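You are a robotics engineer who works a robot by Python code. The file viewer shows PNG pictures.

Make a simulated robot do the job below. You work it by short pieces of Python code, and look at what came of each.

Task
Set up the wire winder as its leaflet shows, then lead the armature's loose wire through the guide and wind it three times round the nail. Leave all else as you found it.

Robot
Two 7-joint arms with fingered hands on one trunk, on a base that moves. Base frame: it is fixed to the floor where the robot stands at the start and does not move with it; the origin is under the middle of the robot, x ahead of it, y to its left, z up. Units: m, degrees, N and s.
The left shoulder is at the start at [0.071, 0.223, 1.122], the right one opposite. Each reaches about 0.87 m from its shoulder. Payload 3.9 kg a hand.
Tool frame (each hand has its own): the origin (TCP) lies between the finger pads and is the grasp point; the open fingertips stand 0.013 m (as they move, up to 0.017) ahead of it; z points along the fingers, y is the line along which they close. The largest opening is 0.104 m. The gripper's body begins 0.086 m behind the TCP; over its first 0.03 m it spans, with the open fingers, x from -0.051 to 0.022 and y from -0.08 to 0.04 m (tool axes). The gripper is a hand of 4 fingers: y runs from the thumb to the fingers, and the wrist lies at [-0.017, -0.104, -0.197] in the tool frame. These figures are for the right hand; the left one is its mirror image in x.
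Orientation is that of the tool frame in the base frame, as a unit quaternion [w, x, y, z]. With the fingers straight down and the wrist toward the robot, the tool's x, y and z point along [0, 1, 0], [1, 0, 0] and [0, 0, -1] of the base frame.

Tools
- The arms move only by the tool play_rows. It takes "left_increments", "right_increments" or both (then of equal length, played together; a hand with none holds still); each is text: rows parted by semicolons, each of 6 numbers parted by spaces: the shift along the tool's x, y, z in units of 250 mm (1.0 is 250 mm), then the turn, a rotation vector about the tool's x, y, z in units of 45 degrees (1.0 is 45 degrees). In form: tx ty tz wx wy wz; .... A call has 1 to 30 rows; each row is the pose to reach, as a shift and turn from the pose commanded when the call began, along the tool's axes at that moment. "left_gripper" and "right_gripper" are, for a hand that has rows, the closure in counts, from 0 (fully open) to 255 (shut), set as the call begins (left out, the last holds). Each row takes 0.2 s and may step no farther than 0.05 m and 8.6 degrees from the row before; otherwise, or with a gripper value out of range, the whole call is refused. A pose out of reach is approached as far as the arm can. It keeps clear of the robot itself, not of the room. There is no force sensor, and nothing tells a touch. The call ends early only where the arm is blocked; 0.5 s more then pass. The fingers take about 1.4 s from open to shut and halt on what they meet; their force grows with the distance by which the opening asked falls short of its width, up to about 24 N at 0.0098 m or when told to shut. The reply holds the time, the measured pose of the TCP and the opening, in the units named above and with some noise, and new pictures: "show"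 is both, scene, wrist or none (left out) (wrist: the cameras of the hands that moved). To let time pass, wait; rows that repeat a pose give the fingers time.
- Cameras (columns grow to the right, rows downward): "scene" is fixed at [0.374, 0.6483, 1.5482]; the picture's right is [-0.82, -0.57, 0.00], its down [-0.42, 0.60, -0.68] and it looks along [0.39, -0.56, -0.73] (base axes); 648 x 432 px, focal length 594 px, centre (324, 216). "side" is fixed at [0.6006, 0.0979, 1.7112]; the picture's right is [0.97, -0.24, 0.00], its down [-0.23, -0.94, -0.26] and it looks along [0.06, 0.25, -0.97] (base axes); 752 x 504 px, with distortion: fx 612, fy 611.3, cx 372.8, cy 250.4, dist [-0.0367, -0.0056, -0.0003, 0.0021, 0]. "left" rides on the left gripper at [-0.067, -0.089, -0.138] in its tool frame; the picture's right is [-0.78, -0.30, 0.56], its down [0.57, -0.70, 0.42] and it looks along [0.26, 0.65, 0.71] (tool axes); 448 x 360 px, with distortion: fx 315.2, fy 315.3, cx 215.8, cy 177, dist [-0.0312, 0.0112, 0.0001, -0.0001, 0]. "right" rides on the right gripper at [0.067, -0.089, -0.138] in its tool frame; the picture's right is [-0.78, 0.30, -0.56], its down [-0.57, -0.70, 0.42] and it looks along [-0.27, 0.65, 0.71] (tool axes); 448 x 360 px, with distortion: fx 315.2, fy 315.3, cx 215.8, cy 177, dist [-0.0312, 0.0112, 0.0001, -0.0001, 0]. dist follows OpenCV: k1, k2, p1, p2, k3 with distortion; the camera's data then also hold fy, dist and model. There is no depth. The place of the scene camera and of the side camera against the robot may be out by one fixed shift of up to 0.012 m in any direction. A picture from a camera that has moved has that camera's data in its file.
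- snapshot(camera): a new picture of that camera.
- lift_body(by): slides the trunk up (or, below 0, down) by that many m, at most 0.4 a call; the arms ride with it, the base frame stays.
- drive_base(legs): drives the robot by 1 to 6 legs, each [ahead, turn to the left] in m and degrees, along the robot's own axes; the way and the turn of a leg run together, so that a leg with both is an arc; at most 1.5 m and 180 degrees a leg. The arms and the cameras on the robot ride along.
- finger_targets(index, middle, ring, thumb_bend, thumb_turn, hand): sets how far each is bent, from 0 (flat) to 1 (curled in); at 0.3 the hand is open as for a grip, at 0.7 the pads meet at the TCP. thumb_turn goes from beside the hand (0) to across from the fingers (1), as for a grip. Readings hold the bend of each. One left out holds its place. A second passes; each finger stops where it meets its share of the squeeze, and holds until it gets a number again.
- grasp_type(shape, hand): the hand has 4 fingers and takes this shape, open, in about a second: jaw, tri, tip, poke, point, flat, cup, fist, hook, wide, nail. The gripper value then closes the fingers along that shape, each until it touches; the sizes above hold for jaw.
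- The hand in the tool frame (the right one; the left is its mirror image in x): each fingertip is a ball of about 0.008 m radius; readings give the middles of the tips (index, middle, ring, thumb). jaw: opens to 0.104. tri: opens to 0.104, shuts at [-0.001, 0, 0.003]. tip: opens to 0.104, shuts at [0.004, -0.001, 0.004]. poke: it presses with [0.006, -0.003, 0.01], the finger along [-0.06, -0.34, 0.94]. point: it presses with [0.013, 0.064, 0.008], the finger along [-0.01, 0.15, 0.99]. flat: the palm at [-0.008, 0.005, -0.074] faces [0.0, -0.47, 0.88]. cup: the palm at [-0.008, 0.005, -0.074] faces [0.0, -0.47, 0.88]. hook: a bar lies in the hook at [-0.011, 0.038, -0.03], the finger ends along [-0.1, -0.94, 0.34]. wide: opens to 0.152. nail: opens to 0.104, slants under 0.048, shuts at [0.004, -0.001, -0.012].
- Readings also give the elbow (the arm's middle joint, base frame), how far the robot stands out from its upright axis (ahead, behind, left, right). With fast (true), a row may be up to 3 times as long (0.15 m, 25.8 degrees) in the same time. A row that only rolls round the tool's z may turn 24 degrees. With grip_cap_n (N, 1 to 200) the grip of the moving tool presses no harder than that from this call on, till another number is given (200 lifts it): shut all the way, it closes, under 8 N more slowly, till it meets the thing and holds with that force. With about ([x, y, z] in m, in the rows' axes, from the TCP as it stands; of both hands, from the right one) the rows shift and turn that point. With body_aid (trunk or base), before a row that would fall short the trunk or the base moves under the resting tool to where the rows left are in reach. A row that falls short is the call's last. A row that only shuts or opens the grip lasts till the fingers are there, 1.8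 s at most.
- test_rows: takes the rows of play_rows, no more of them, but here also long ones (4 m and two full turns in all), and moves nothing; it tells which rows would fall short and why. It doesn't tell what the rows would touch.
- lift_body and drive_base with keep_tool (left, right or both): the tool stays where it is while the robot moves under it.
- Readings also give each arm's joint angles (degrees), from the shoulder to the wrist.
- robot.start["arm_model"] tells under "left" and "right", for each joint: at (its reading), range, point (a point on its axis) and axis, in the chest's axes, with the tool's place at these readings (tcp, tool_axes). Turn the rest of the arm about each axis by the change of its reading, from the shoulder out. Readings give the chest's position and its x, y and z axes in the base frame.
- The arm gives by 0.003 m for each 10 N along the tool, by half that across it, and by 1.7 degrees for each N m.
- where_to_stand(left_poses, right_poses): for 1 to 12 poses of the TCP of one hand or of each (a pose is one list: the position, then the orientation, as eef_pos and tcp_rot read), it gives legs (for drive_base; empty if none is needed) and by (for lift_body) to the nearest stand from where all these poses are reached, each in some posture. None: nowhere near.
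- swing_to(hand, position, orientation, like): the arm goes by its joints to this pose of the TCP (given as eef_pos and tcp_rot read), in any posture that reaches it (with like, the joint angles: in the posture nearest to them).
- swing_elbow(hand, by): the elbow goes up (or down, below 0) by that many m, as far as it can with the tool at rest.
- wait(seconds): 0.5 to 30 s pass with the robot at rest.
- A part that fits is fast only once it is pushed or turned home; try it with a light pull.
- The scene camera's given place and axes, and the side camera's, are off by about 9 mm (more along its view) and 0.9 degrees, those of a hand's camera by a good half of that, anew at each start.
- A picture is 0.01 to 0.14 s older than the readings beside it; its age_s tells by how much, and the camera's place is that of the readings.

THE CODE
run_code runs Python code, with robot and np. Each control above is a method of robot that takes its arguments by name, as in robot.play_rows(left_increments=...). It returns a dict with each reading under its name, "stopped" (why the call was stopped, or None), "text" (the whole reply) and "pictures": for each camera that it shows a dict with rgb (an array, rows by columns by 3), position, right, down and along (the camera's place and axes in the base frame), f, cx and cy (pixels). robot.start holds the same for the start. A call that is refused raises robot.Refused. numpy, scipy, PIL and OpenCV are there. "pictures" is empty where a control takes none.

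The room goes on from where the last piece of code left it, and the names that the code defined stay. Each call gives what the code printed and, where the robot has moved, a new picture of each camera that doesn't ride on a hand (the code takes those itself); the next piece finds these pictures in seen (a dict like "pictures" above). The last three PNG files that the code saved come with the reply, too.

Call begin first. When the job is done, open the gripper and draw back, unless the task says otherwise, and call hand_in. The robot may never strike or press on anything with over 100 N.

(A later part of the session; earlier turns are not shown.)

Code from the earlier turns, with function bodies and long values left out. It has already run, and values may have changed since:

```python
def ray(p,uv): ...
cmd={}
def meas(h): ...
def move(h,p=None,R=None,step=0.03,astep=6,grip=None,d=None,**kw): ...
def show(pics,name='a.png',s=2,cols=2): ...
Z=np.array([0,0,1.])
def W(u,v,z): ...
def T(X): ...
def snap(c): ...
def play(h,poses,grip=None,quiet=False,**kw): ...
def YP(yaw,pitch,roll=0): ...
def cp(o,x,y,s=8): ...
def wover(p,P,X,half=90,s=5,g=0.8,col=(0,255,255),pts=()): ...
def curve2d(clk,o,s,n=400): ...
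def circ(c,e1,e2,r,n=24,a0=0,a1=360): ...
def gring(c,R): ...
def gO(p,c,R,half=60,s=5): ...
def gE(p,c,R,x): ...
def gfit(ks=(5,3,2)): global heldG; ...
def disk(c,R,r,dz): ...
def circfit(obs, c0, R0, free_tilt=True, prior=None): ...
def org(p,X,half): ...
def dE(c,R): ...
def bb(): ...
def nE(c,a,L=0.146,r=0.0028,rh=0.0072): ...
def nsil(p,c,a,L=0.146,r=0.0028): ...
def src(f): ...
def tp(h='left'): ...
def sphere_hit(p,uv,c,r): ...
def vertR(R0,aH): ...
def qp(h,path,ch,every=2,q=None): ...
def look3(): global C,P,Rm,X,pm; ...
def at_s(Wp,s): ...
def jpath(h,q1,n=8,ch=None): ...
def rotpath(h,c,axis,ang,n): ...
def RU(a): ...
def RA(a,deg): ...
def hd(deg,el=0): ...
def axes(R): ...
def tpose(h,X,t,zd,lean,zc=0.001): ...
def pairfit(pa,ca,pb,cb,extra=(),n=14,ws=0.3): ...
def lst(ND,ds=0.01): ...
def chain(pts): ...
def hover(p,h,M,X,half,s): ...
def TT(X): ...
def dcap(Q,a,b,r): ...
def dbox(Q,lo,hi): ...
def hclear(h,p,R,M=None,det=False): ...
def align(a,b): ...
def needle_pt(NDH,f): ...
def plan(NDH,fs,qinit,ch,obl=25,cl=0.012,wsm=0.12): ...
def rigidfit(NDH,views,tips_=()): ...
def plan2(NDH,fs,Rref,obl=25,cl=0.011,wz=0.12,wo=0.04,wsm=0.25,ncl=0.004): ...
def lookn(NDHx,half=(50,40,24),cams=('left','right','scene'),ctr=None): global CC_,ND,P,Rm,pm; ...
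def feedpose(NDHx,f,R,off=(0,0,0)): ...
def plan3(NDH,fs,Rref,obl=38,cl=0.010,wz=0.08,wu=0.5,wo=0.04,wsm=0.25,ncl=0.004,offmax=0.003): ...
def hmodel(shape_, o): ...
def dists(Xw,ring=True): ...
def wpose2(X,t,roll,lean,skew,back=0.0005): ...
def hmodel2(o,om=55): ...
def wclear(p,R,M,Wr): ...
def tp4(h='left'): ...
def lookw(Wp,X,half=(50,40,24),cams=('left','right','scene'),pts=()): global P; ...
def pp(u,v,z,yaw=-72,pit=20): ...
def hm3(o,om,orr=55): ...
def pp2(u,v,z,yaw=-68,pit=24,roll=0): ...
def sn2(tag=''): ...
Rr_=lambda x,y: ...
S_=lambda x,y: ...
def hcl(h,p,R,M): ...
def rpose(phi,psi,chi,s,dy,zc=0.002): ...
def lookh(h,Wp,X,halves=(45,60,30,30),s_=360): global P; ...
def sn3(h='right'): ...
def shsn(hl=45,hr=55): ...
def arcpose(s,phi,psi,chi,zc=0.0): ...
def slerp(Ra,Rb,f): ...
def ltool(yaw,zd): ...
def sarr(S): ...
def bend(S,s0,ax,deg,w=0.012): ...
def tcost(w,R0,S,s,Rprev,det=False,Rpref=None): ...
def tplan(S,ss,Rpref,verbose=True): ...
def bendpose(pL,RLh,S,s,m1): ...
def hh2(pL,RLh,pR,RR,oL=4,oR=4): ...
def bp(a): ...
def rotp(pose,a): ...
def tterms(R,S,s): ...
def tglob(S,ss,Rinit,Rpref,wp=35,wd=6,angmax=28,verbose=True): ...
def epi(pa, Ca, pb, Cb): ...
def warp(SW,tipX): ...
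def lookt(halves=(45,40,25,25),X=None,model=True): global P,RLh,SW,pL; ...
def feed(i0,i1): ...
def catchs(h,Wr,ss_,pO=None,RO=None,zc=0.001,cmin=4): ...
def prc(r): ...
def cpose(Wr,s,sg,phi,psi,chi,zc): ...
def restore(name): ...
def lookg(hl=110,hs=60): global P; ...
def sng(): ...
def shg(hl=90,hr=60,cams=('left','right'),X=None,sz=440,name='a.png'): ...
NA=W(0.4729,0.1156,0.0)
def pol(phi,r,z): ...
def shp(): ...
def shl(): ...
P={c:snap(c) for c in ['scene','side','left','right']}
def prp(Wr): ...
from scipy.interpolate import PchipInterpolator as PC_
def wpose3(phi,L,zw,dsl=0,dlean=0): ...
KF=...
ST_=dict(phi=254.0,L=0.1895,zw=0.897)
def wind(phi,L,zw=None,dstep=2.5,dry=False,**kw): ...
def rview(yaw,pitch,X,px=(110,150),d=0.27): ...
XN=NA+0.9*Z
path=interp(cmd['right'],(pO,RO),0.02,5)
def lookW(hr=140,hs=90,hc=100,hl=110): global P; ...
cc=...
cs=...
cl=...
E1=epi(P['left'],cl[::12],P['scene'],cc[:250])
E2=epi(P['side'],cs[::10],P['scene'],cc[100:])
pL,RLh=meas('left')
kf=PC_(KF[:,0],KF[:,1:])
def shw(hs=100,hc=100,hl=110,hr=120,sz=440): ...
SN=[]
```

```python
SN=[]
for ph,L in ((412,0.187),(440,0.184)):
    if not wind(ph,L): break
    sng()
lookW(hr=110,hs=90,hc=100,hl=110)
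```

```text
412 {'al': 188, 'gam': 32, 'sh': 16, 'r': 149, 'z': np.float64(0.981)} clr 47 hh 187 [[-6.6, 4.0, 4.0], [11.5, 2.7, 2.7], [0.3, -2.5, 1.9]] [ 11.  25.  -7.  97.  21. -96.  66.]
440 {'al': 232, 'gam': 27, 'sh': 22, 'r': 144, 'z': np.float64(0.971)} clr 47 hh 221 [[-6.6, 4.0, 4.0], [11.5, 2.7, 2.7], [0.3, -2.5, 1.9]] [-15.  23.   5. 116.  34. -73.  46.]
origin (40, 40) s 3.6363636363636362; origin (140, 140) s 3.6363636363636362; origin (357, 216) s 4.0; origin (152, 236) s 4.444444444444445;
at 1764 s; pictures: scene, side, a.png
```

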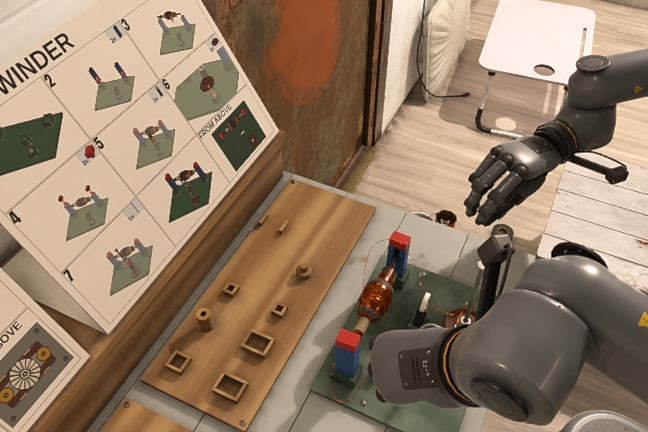

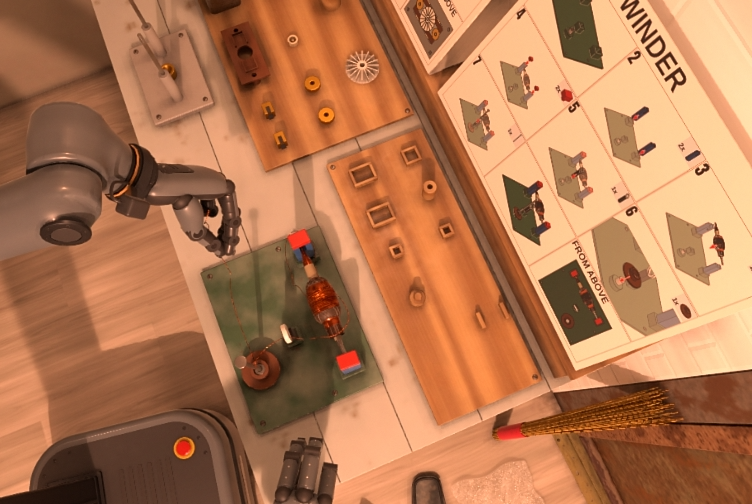

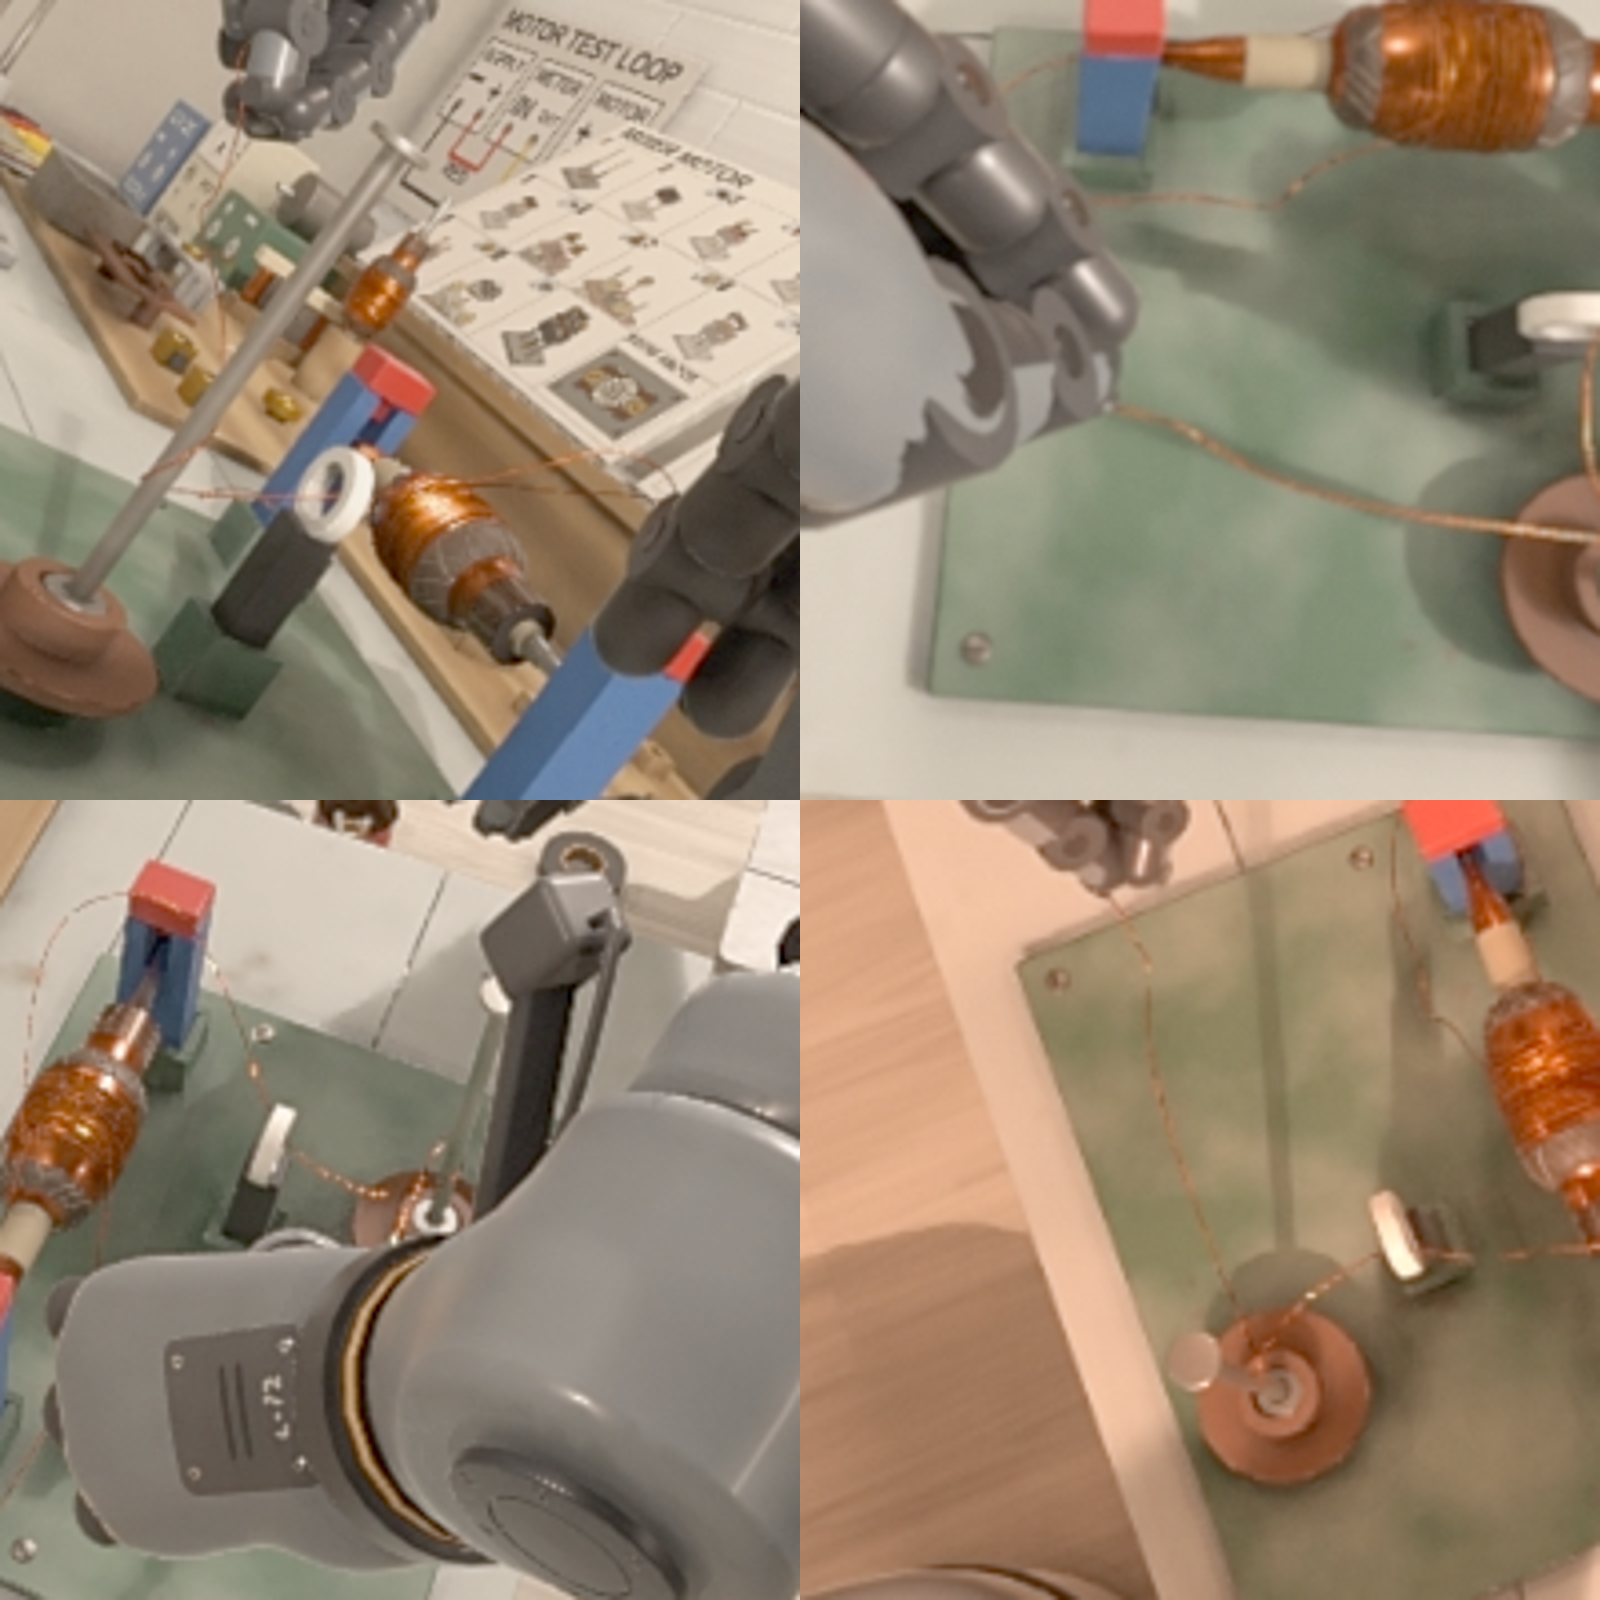

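```python
cr=curve2d([(243,70),(241,120),(228,165),(208,205),(195,235),(205,262),(220,290),(226,340),(222,400),(205,440),(180,458),(145,475)],(40,40),400/110)
cs=curve2d([(x-800,y-800) for x,y in [(1105,890),(1128,925),(1147,965),(1149,1020),(1158,1090),(1180,1170),(1210,1245),(1235,1305),(1255,1350)]],(152,236),400/90)
E1=epi(P['side'],cs[::10],P['right'],cr); pL,RLh=meas('left'); prp(E1[::3]); print(np.round((E1[:15:2]-pL)@RLh*1000).tolist(), sarr(E1[::3])[-1], np.linalg.norm(E1[0]-E1[-1]))
for X in [(145,478),(200,445)]:
    o,v=ray(P['right'],cp((40,40),*X,400/110)); t=((NA-o)[:2]@v[:2])/(v[:2]@v[:2]); print('z at nail',(o+t*v)[2])
show([wover(P['right'],None,pL,half=45,s=9,g=0.5),wover(P['right'],None,NA+0.89*Z,half=35,s=11.5,g=0.6)],'a.png',1,2)
```

```text
82 138 0.96 | 82 131 0.951 | 81 123 0.94 | 82 114 0.934 | 83 103 0.933 | 84 93 0.929 | 85 83 0.925 | 85 73 0.924 | 85 62 0.923 | 84 51 0.922 | 82 41 0.92 | 79 31 0.916 | 75 21 0.912 | 63 12 0.906 | 
[[4.0, -4.0, 13.0], [3.0, -3.0, 21.0], [2.0, -2.0, 30.0], [2.0, -2.0, 39.0], [0.0, -4.0, 46.0], [-2.0, -7.0, 51.0], [-6.0, -12.0, 56.0], [-8.0, -15.0, 62.0]] 0.14506206079239065 0.13813455632256905
z at nail 0.8829157455659848
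z at nail 0.8957665615754251
origin (70, 21) s 9; origin (52, 131) s 11.5;
at 1764 s; pictures: a.png
```

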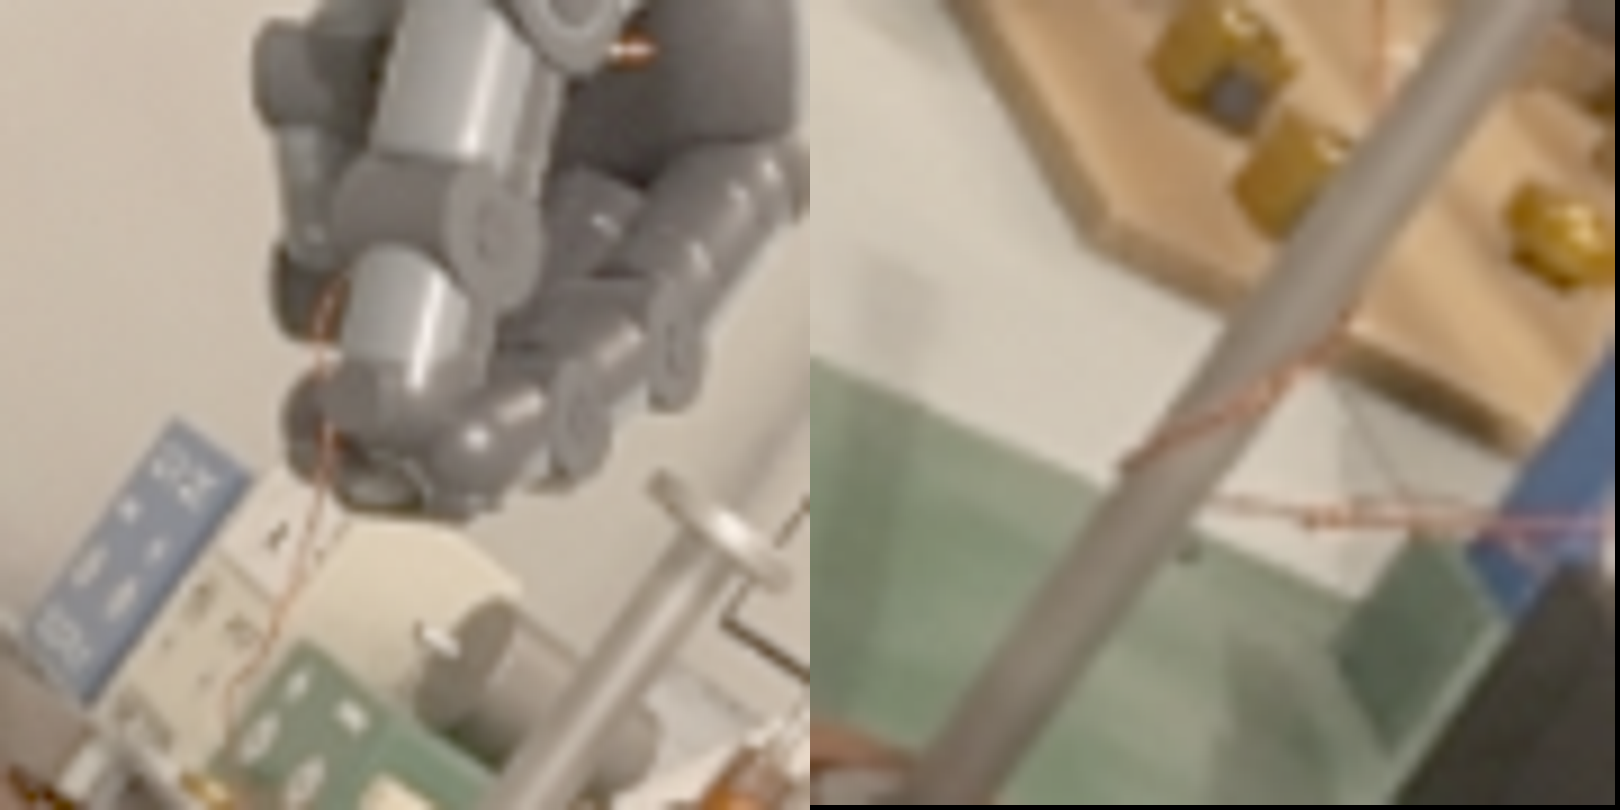

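```python
Hk=np.array([0.008,-0.002,-0.010])
def wpose3(phi,L,zw,dsl=0,dlean=0):
    ph=(phi-254)%360+254; yaw,sl_,ln=kf(ph); sl_+=dsl; ln+=dlean
    z=-Z*np.cos(np.radians(ln))-hd(phi)*np.sin(np.radians(ln))
    R=RA(np.cross(-Z,z)/max(np.linalg.norm(np.cross(-Z,z)),1e-9),abs(ln))@ltool(yaw,-Z) if abs(ln)>1e-3 else ltool(yaw,-Z)
    d=hd(phi)*np.cos(np.radians(sl_))+Z*np.sin(np.radians(sl_)); dt=R.T@-d
    e=R@Hk; D=-(e@d)+np.sqrt((e@d)**2-e@e+L*L)     # L: distance from the wrap to the hook point in the hand
    p=NA+zw*Z+D*d
    return p,R,dict(al=round(np.degrees(np.arctan2(dt[0],dt[1]))%360),gam=round(np.degrees(np.arccos(dt[2]))),r=round(D*np.cos(np.radians(sl_))*1000),z=round(float(p[2]),3))
ST_['L']=np.linalg.norm(cmd['left'][0]+cmd['left'][1]@Hk-(NA+ST_['zw']*Z)); print(ST_)
def shw(hs=100,hc=100,hl=130,hr=130,sz=440):
    show([wover(s[c],None,X,half=hh_,s=sz/2/hh_,g=0.6) for s in SN for c,hh_,X in (('right',hr,(120,130)),('left',hl,(290,230)),('scene',hc,W(0.46,0.15,0.93)),('side',hs,W(0.45,0.16,0.92)))],'a.png',1,4); print()
SN=[]; L0=ST_['L']
for ph in (462,484,506):
    if not wind(ph,L0-0.03*(ph-440)/360): break
    sng()
shw()
```

```text
{'phi': 440, 'L': np.float64(0.17370654972858723), 'zw': 0.897}
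462 {'al': 270, 'gam': 27, 'r': 144, 'z': 0.965} clr 74 hh 233 [[-6.6, 4.0, 4.0], [11.5, 2.7, 2.7], [0.3, -2.5, 1.9]] [-34.  18.   8. 124.  48. -47.  18.]
484 {'al': 311, 'gam': 31, 'r': 146, 'z': 0.958} clr 117 hh 232 [[-6.6, 4.0, 4.0], [11.5, 2.7, 2.7], [0.3, -2.5, 1.9]] [-48.  26.   3. 127.  77. -21. -28.]
506 {'al': 354, 'gam': 38, 'r': 150, 'z': 0.948} clr 115 hh 216 [[-6.6, 4.0, 4.0], [11.5, 3.8, 2.3], [0.3, -2.5, 1.9]] [-54.  22.   0. 130.  94. -23. -77.]
origin (-10, 0) s 1.6923076923076923; origin (160, 100) s 1.6923076923076923; origin (378, 210) s 2.2; origin (121, 240) s 2.2; origin (-10, 0) s 1.6923076923076923; origin (160, 100) s 1.6923076923076923; origin (378, 210) s 2.2; origin (121, 240) s 2.2; origin (-10, 0) s 1.6923076923076923; origin (160, 100) s 1.6923076923076923; origin (378, 210) s 2.2; origin (121, 240) s 2.2;
at 1771 s; pictures: scene, side, a.png
```

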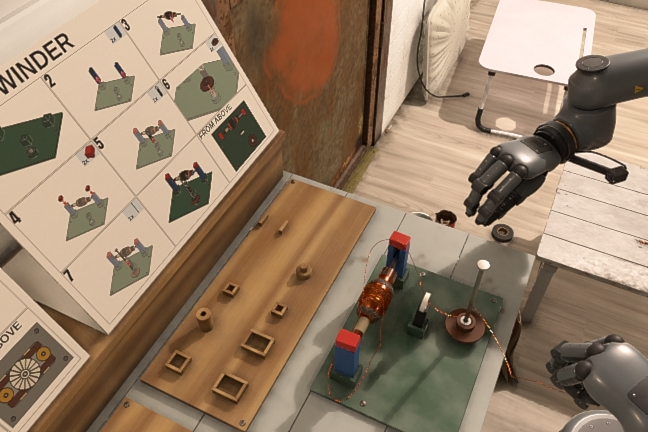

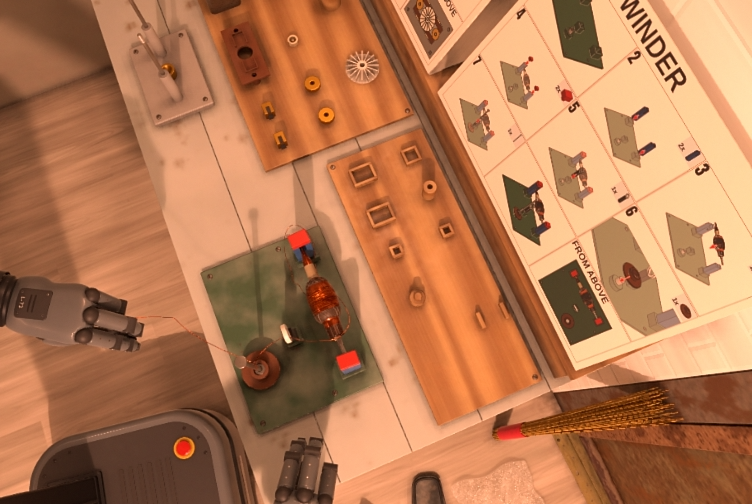

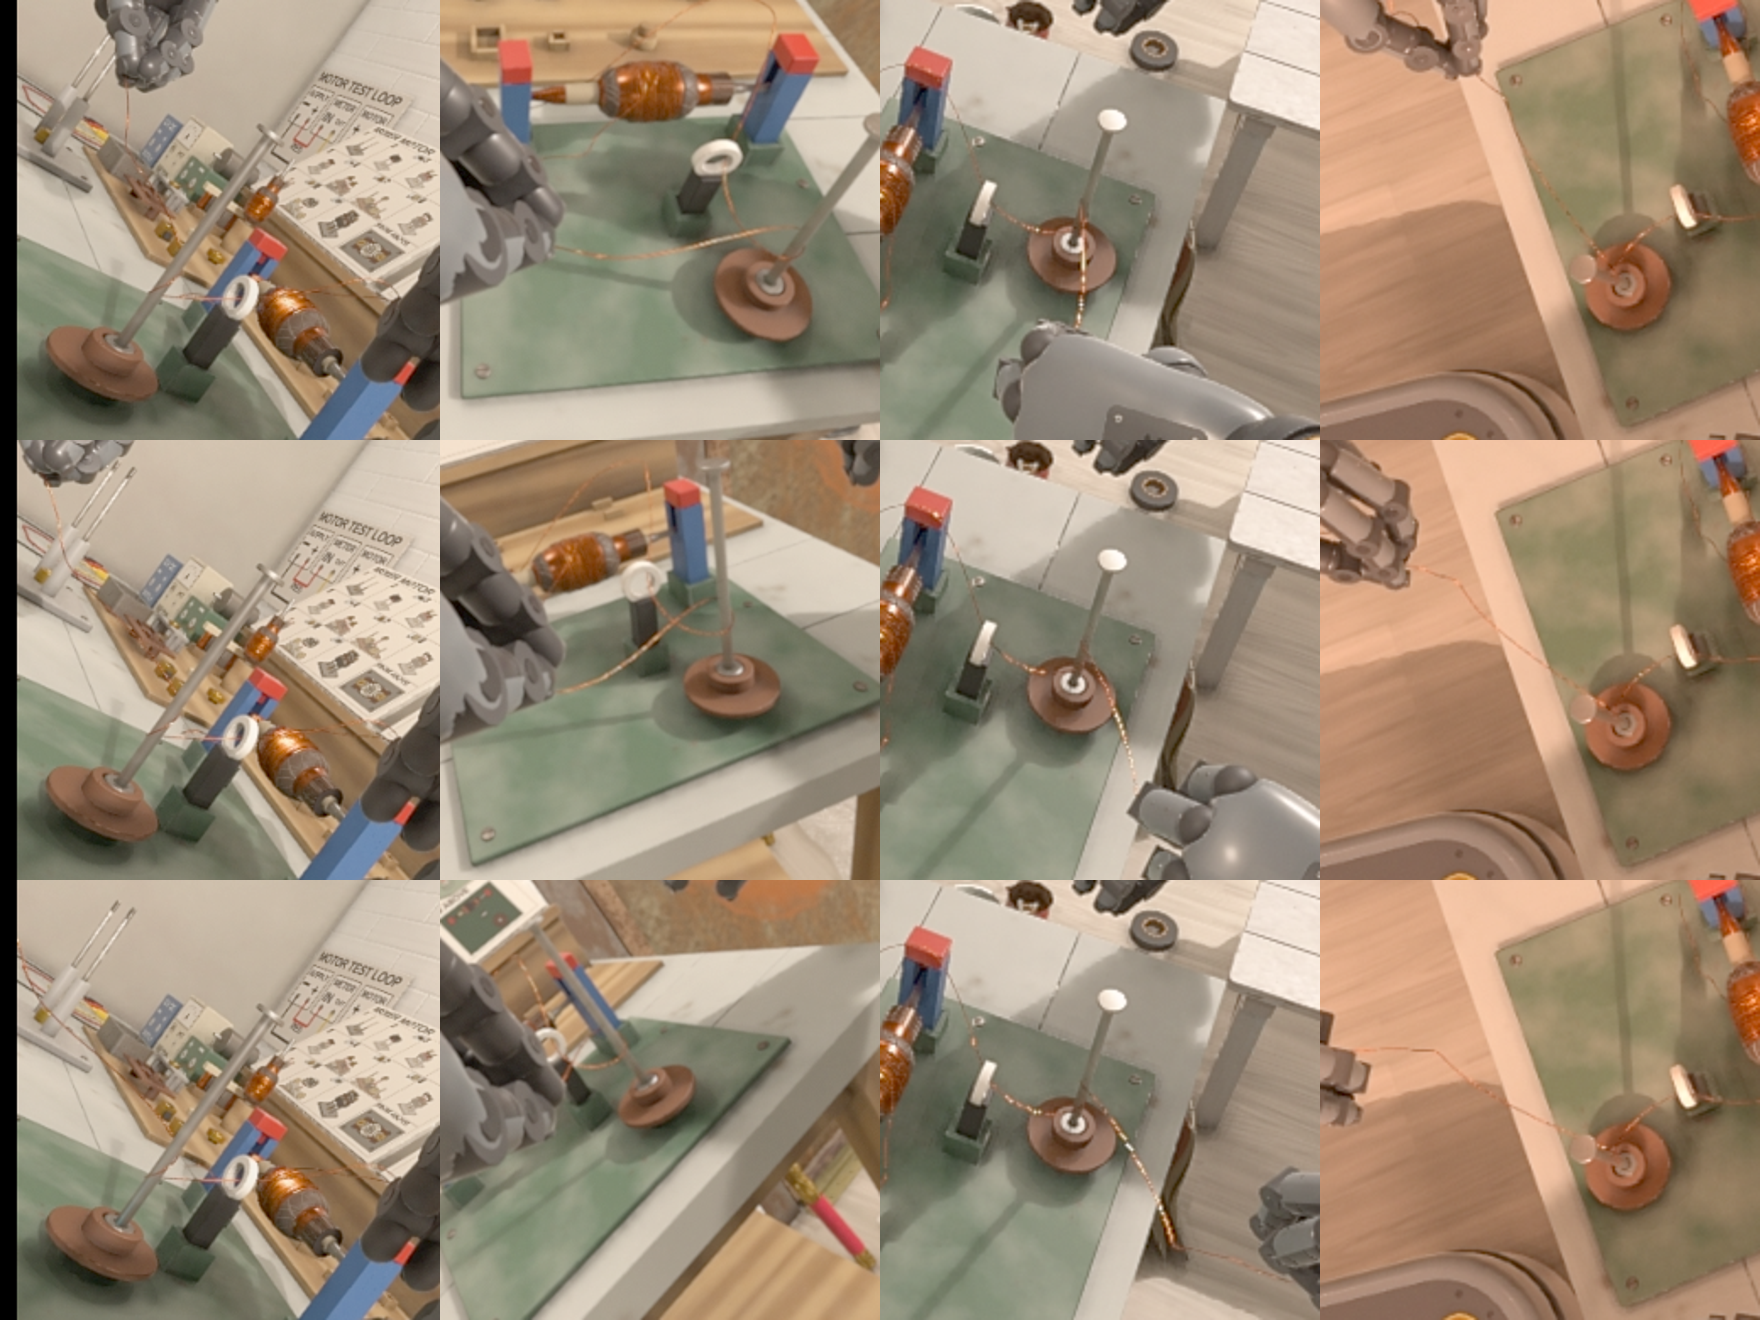

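```python
P=SN[-1]
show([wover(P['scene'],None,(410,300),half=90,s=5,g=0.6),wover(P['side'],None,(295,305),half=90,s=5,g=0.6)],'a.png',1,2)
show([wover(P['right'],None,(150,150),half=110,s=4,g=0.6),wover(P['scene'],None,(540,370),half=70,s=6.28,g=0.6)],'b.png',1,2)
```

```text
origin (320, 210) s 5; origin (205, 215) s 5; origin (40, 40) s 4; origin (470, 300) s 6.28;
at 1771 s; pictures: a.png, b.png
```

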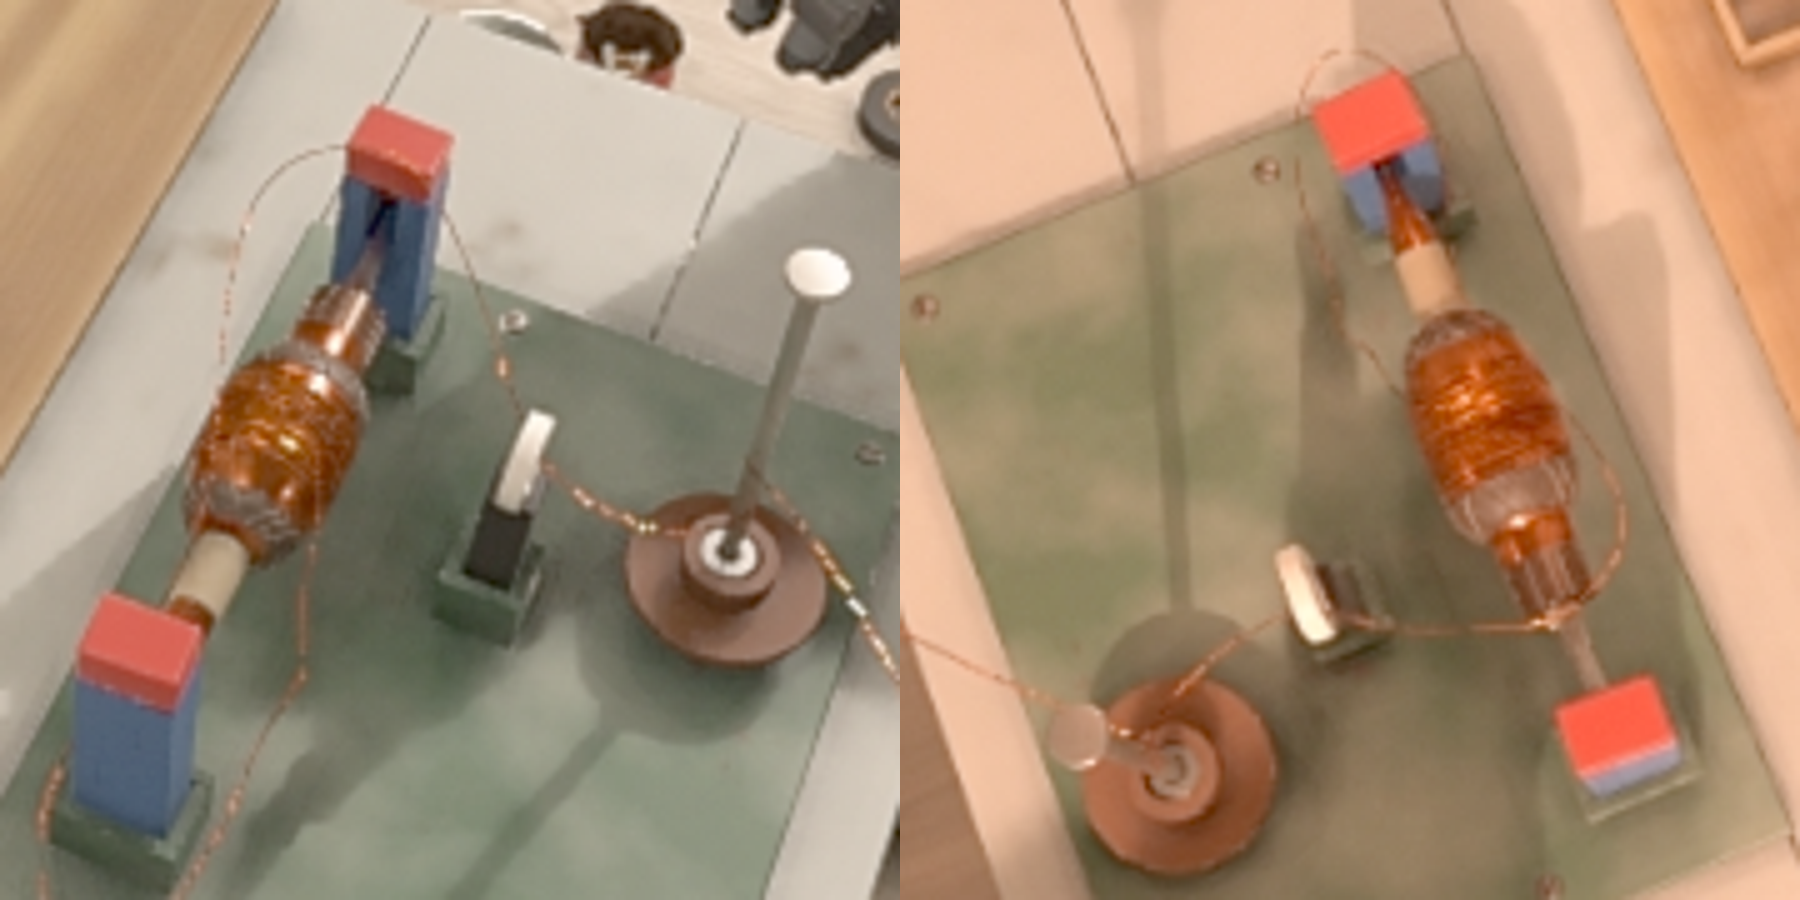

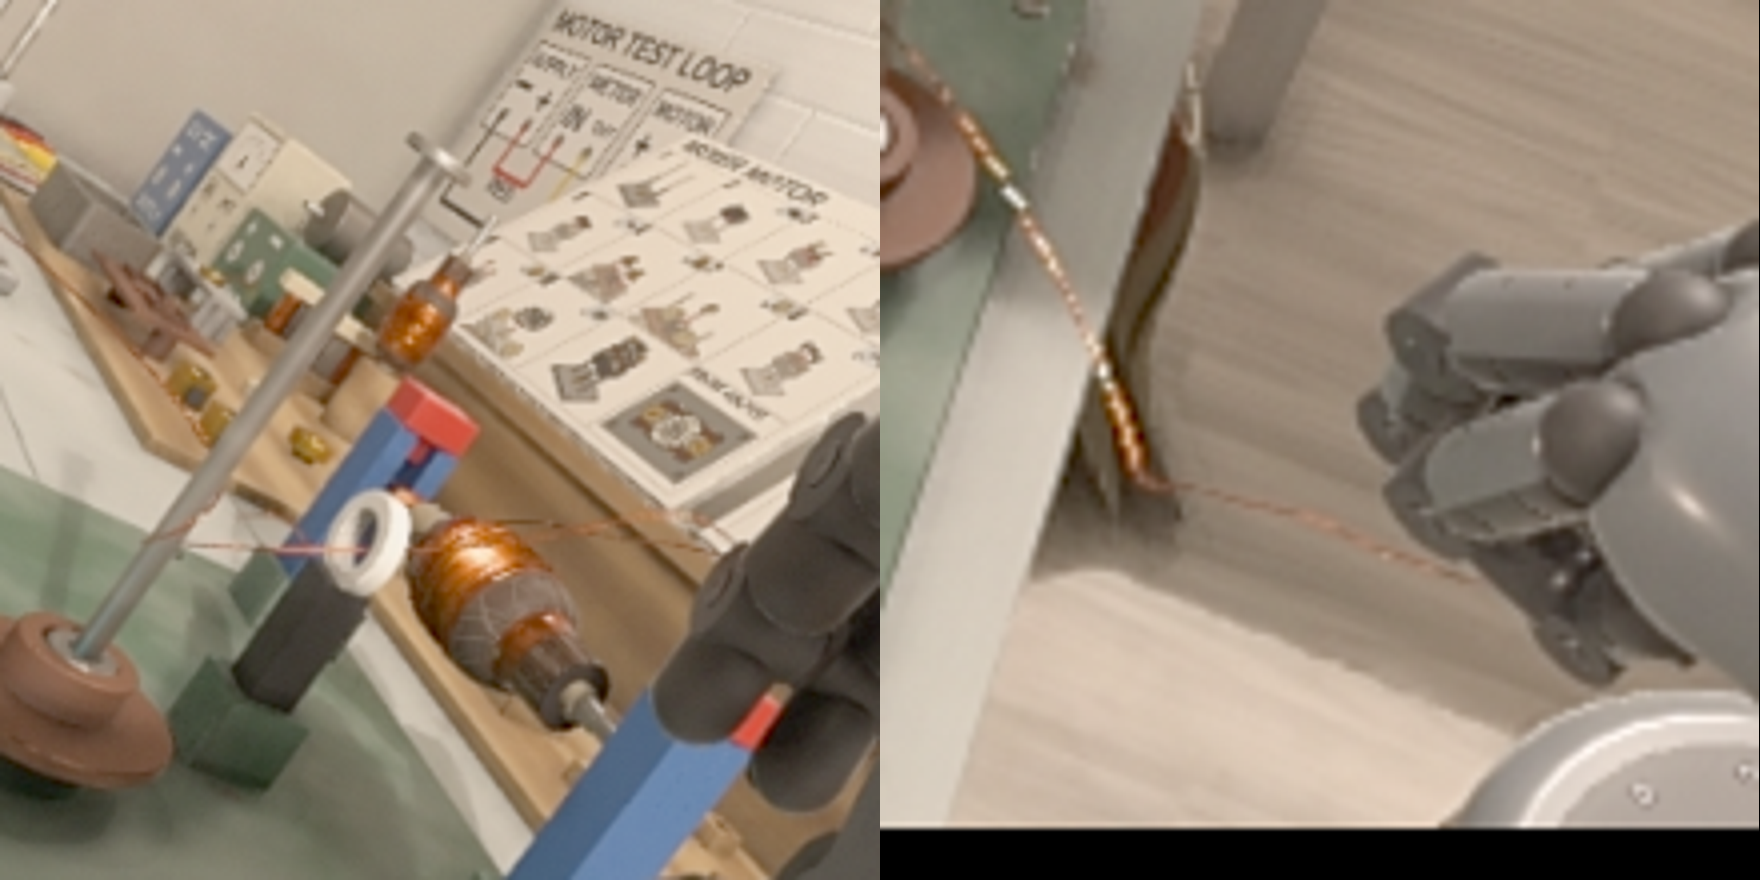

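```python
sl=[(1335,618),(1390,630),(1450,632),(1510,629),(1560,618),(1595,590),(1620,545),(1622,505),(1605,460),(1570,410),(1520,350),(1478,295)]
cl_=[(522,415),(503,365),(487,305),(465,250),(440,203),(405,170),(365,150),(330,148),(290,160),(260,192),(240,240),(228,300),(222,360),(215,420),(200,500)]
LP=epi(P['side'],curve2d([(x-900,y) for x,y in sl],(205,215),5,44),P['scene'],curve2d(cl_,(320,210),5,300)); prp(LP[::3])
pPark,RPark=W(0.36,-0.24,0.93),YP(75,48)
move('right',pPark,RPark,step=0.025)
SN=[]
for ph in (535,566,595):
    if not wind(ph,L0-0.03*(ph-440)/360): break
    sng()
def shw(hs=110,hc=100,hl=130,hr=70,sz=440):
    show([wover(s[c],None,X,half=hh_,s=sz/2/hh_,g=0.6) for s in SN for c,hh_,X in (('right',hr,W(0.45,0.1,0.91)),('left',hl,(290,230)),('scene',hc,W(0.43,0.1,0.92)),('side',hs,W(0.43,0.11,0.92)))],'a.png',1,4); print()
shw()
```

```text
14 62 0.898 | 6 70 0.907 | 0 81 0.924 | -4 92 0.936 | -6 102 0.942 | -7 113 0.944 | -5 123 0.945 | -3 132 0.945 | 1 139 0.941 | 6 142 0.935 | 11 142 0.934 | 15 141 0.939 | 19 141 0.946 | 23 141 0.953 | 27 142 0.957 | 
right uvz [ 0.3608 -0.2383  0.9299] err mm [ 0.8  1.7 -0.1] deg [-0.1 -0.  -0.2] w 0.0194
535 {'al': 42, 'gam': 54, 'r': 159, 'z': 0.929} clr 113 hh 313 [[-6.6, 4.0, 4.0], [11.5, 3.8, 2.3], [0.3, -2.5, 1.9]] [-58.  10. -19. 135.  38. -28. -68.]
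566 {'al': 75, 'gam': 80, 'r': 168, 'z': 0.897} clr 105 hh 204 [[-6.6, 4.0, 4.0], [11.5, 3.8, 2.3], [0.3, -2.5, 1.9]] [-45.   1. -34. 123.  -6. -43. -34.]
595 {'al': 86, 'gam': 98, 'r': 169, 'z': 0.879} clr 58 hh 156 [[-6.6, 4.0, 4.0], [11.5, 3.8, 2.3], [0.3, -2.5, 1.9]] [-26.   0. -37. 108. -15. -49.   5.]
origin (93, 105) s 3.142857142857143; origin (160, 100) s 1.6923076923076923; origin (411, 193) s 2.2; origin (109, 273) s 2.0; origin (93, 105) s 3.142857142857143; origin (160, 100) s 1.6923076923076923; origin (411, 193) s 2.2; origin (109, 273) s 2.0; origin (93, 105) s 3.142857142857143; origin (160, 100) s 1.6923076923076923; origin (411, 193) s 2.2; origin (109, 273) s 2.0;
at 1782 s; pictures: scene, side, a.png
```

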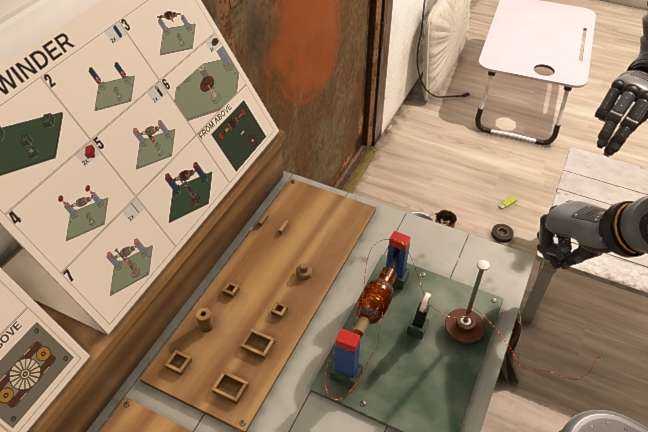

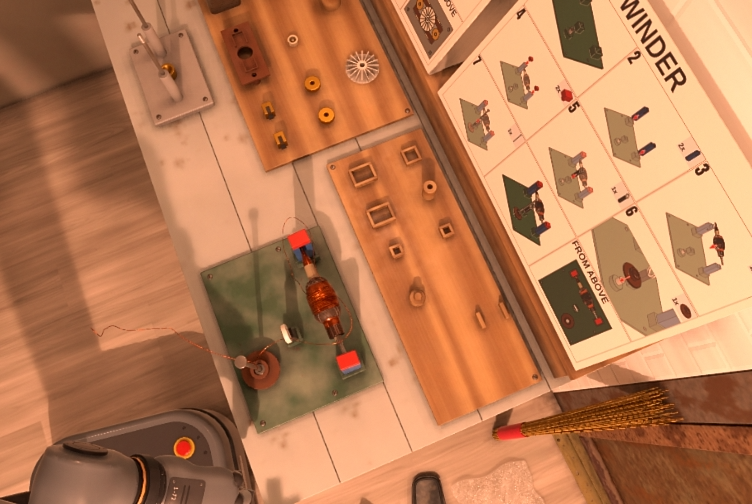

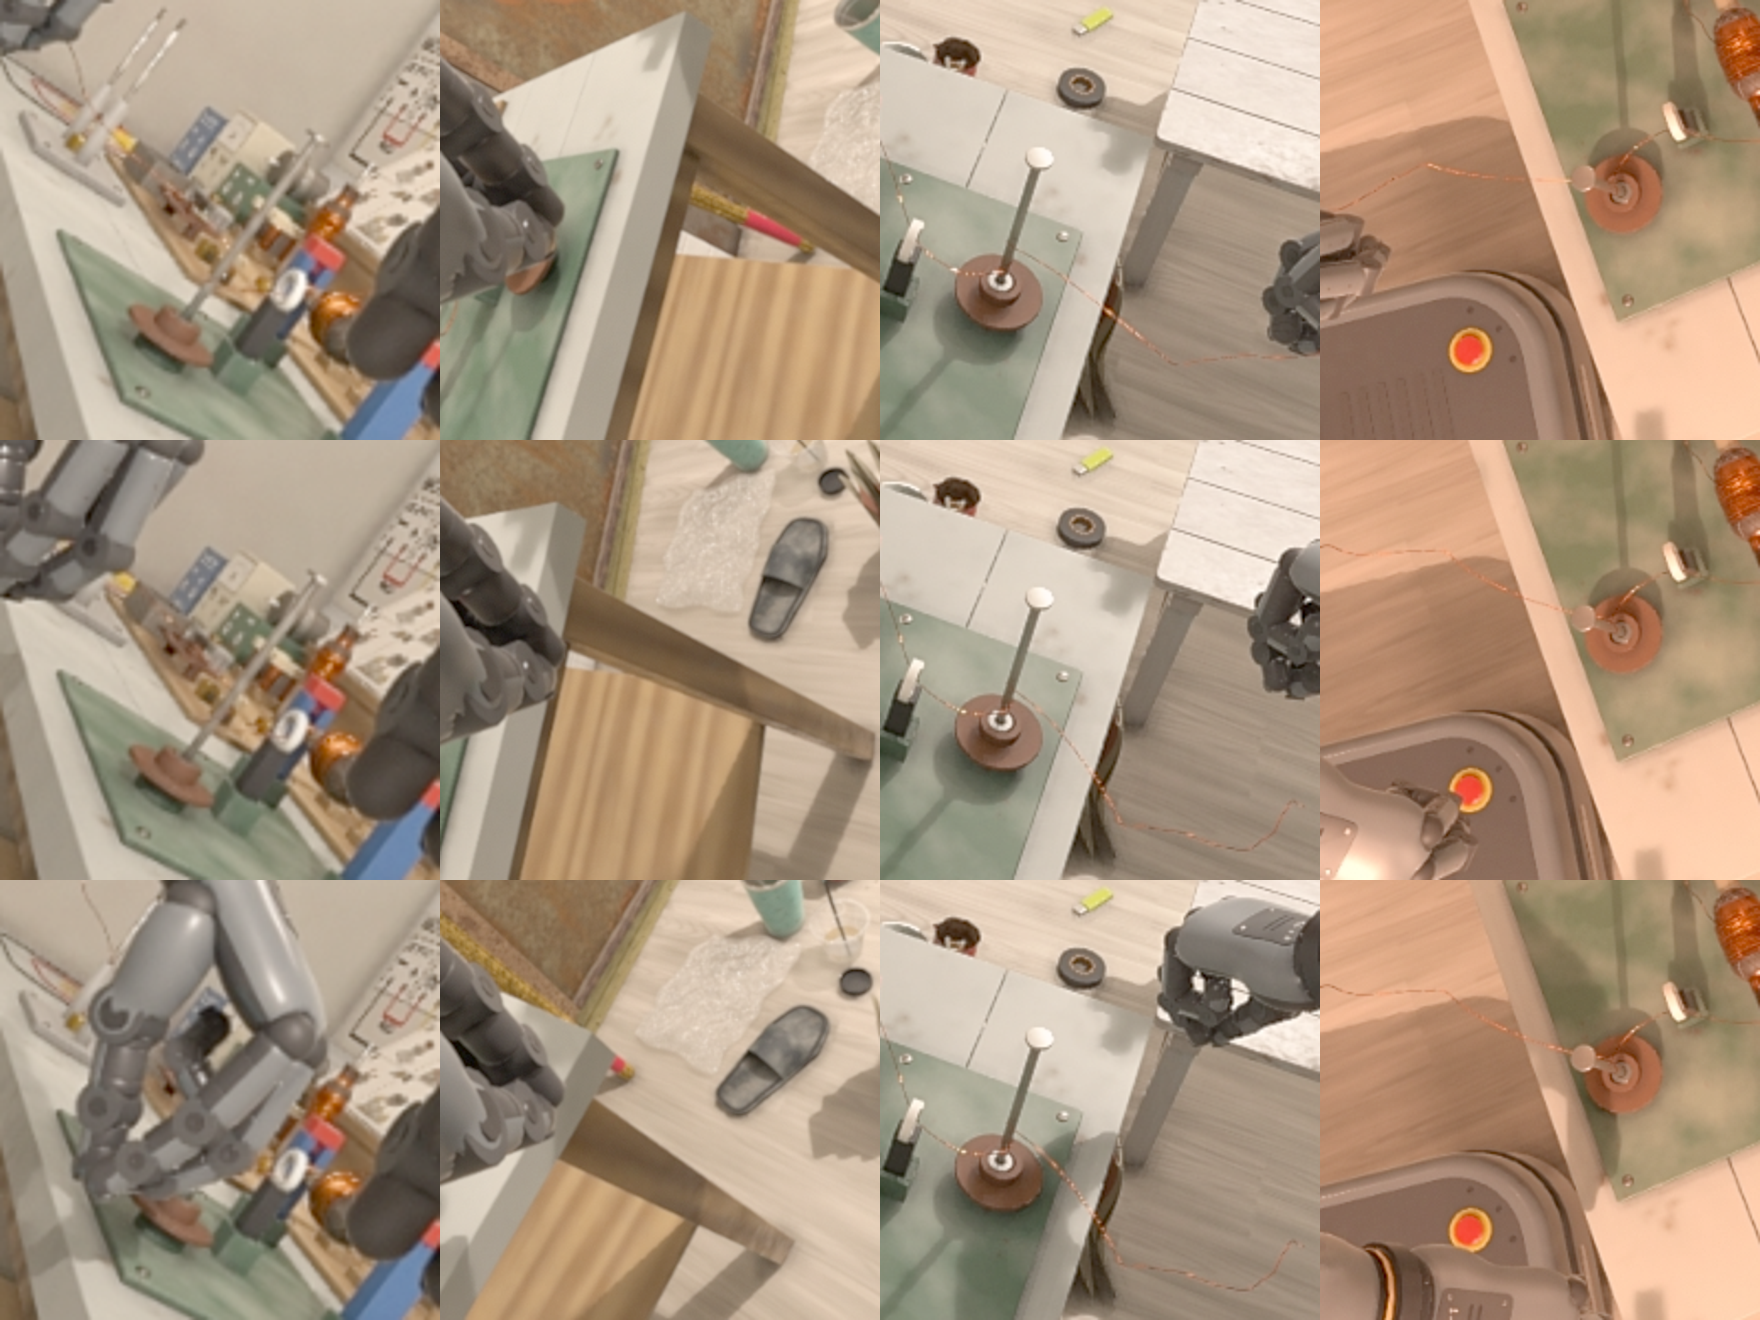

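```python
P=SN[-1]
show([wover(P['scene'],None,(535,350),half=80,s=5.6,g=0.6),wover(P['side'],None,(180,345),half=100,s=4.5,g=0.6)],'a.png',1,2)
```

```text
origin (455, 270) s 5.6; origin (80, 245) s 4.5;
at 1782 s; pictures: a.png
```

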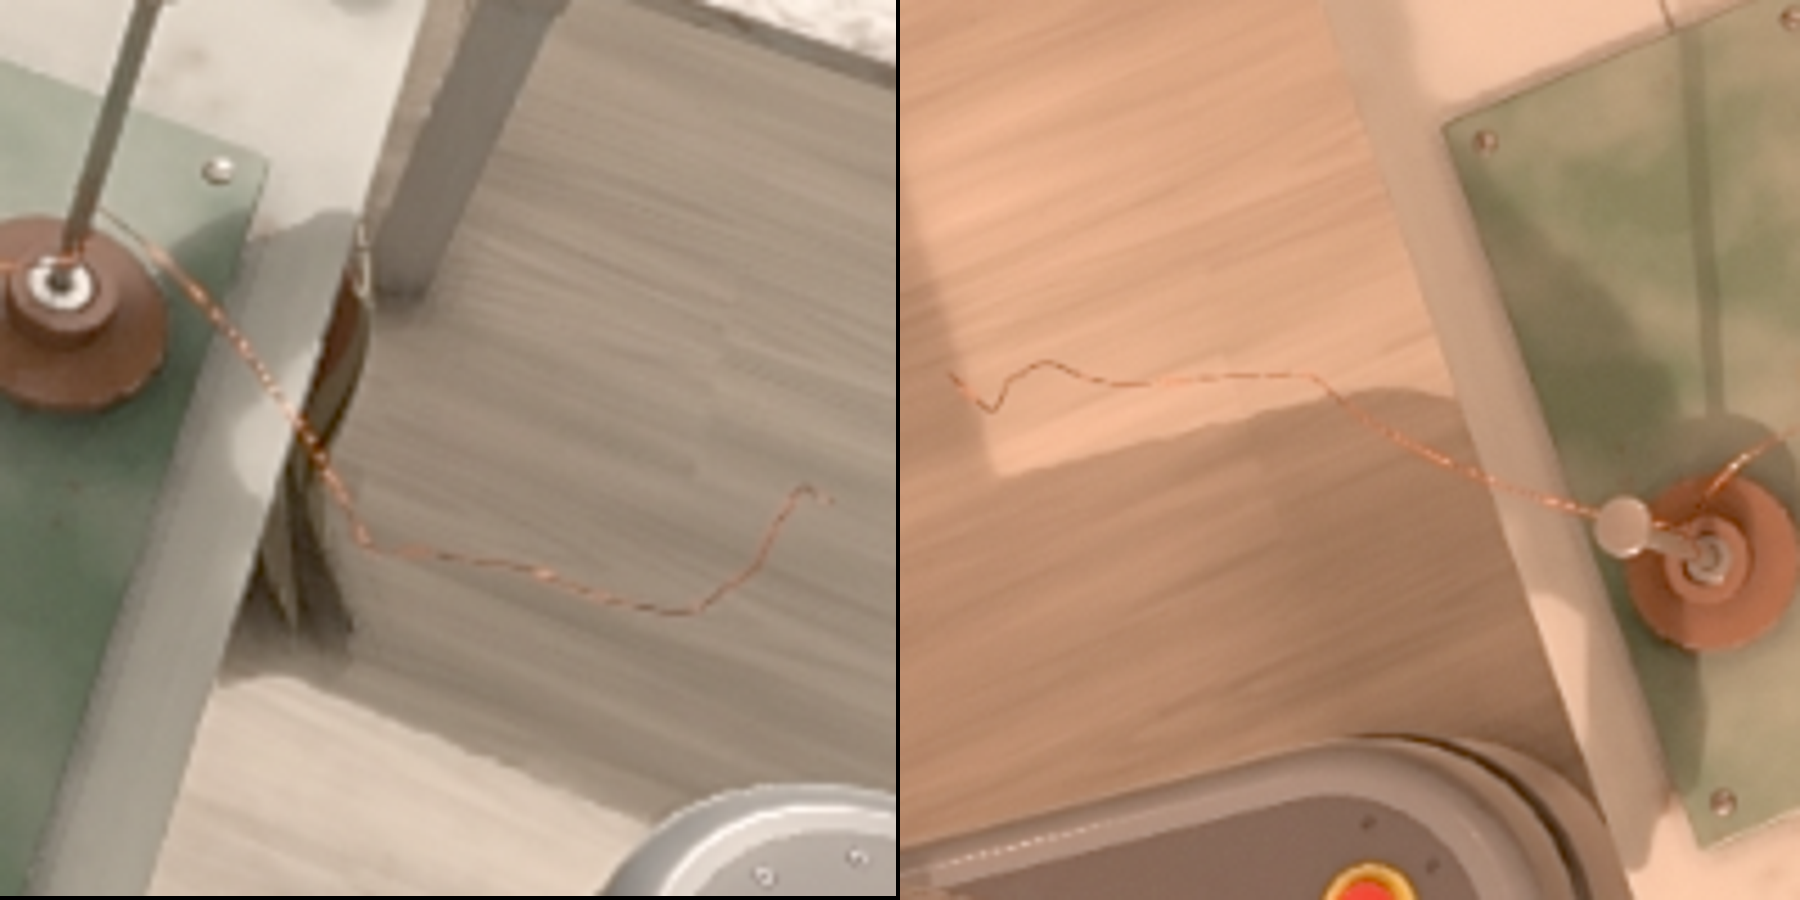

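```python
import inspect
P={c:snap(c) for c in ['left','right','scene','side']}
show([P['scene'],P['side'],P['left'],P['right']],'a.png',1.3,2)
```

```text
at 1782 s; pictures: a.png
```

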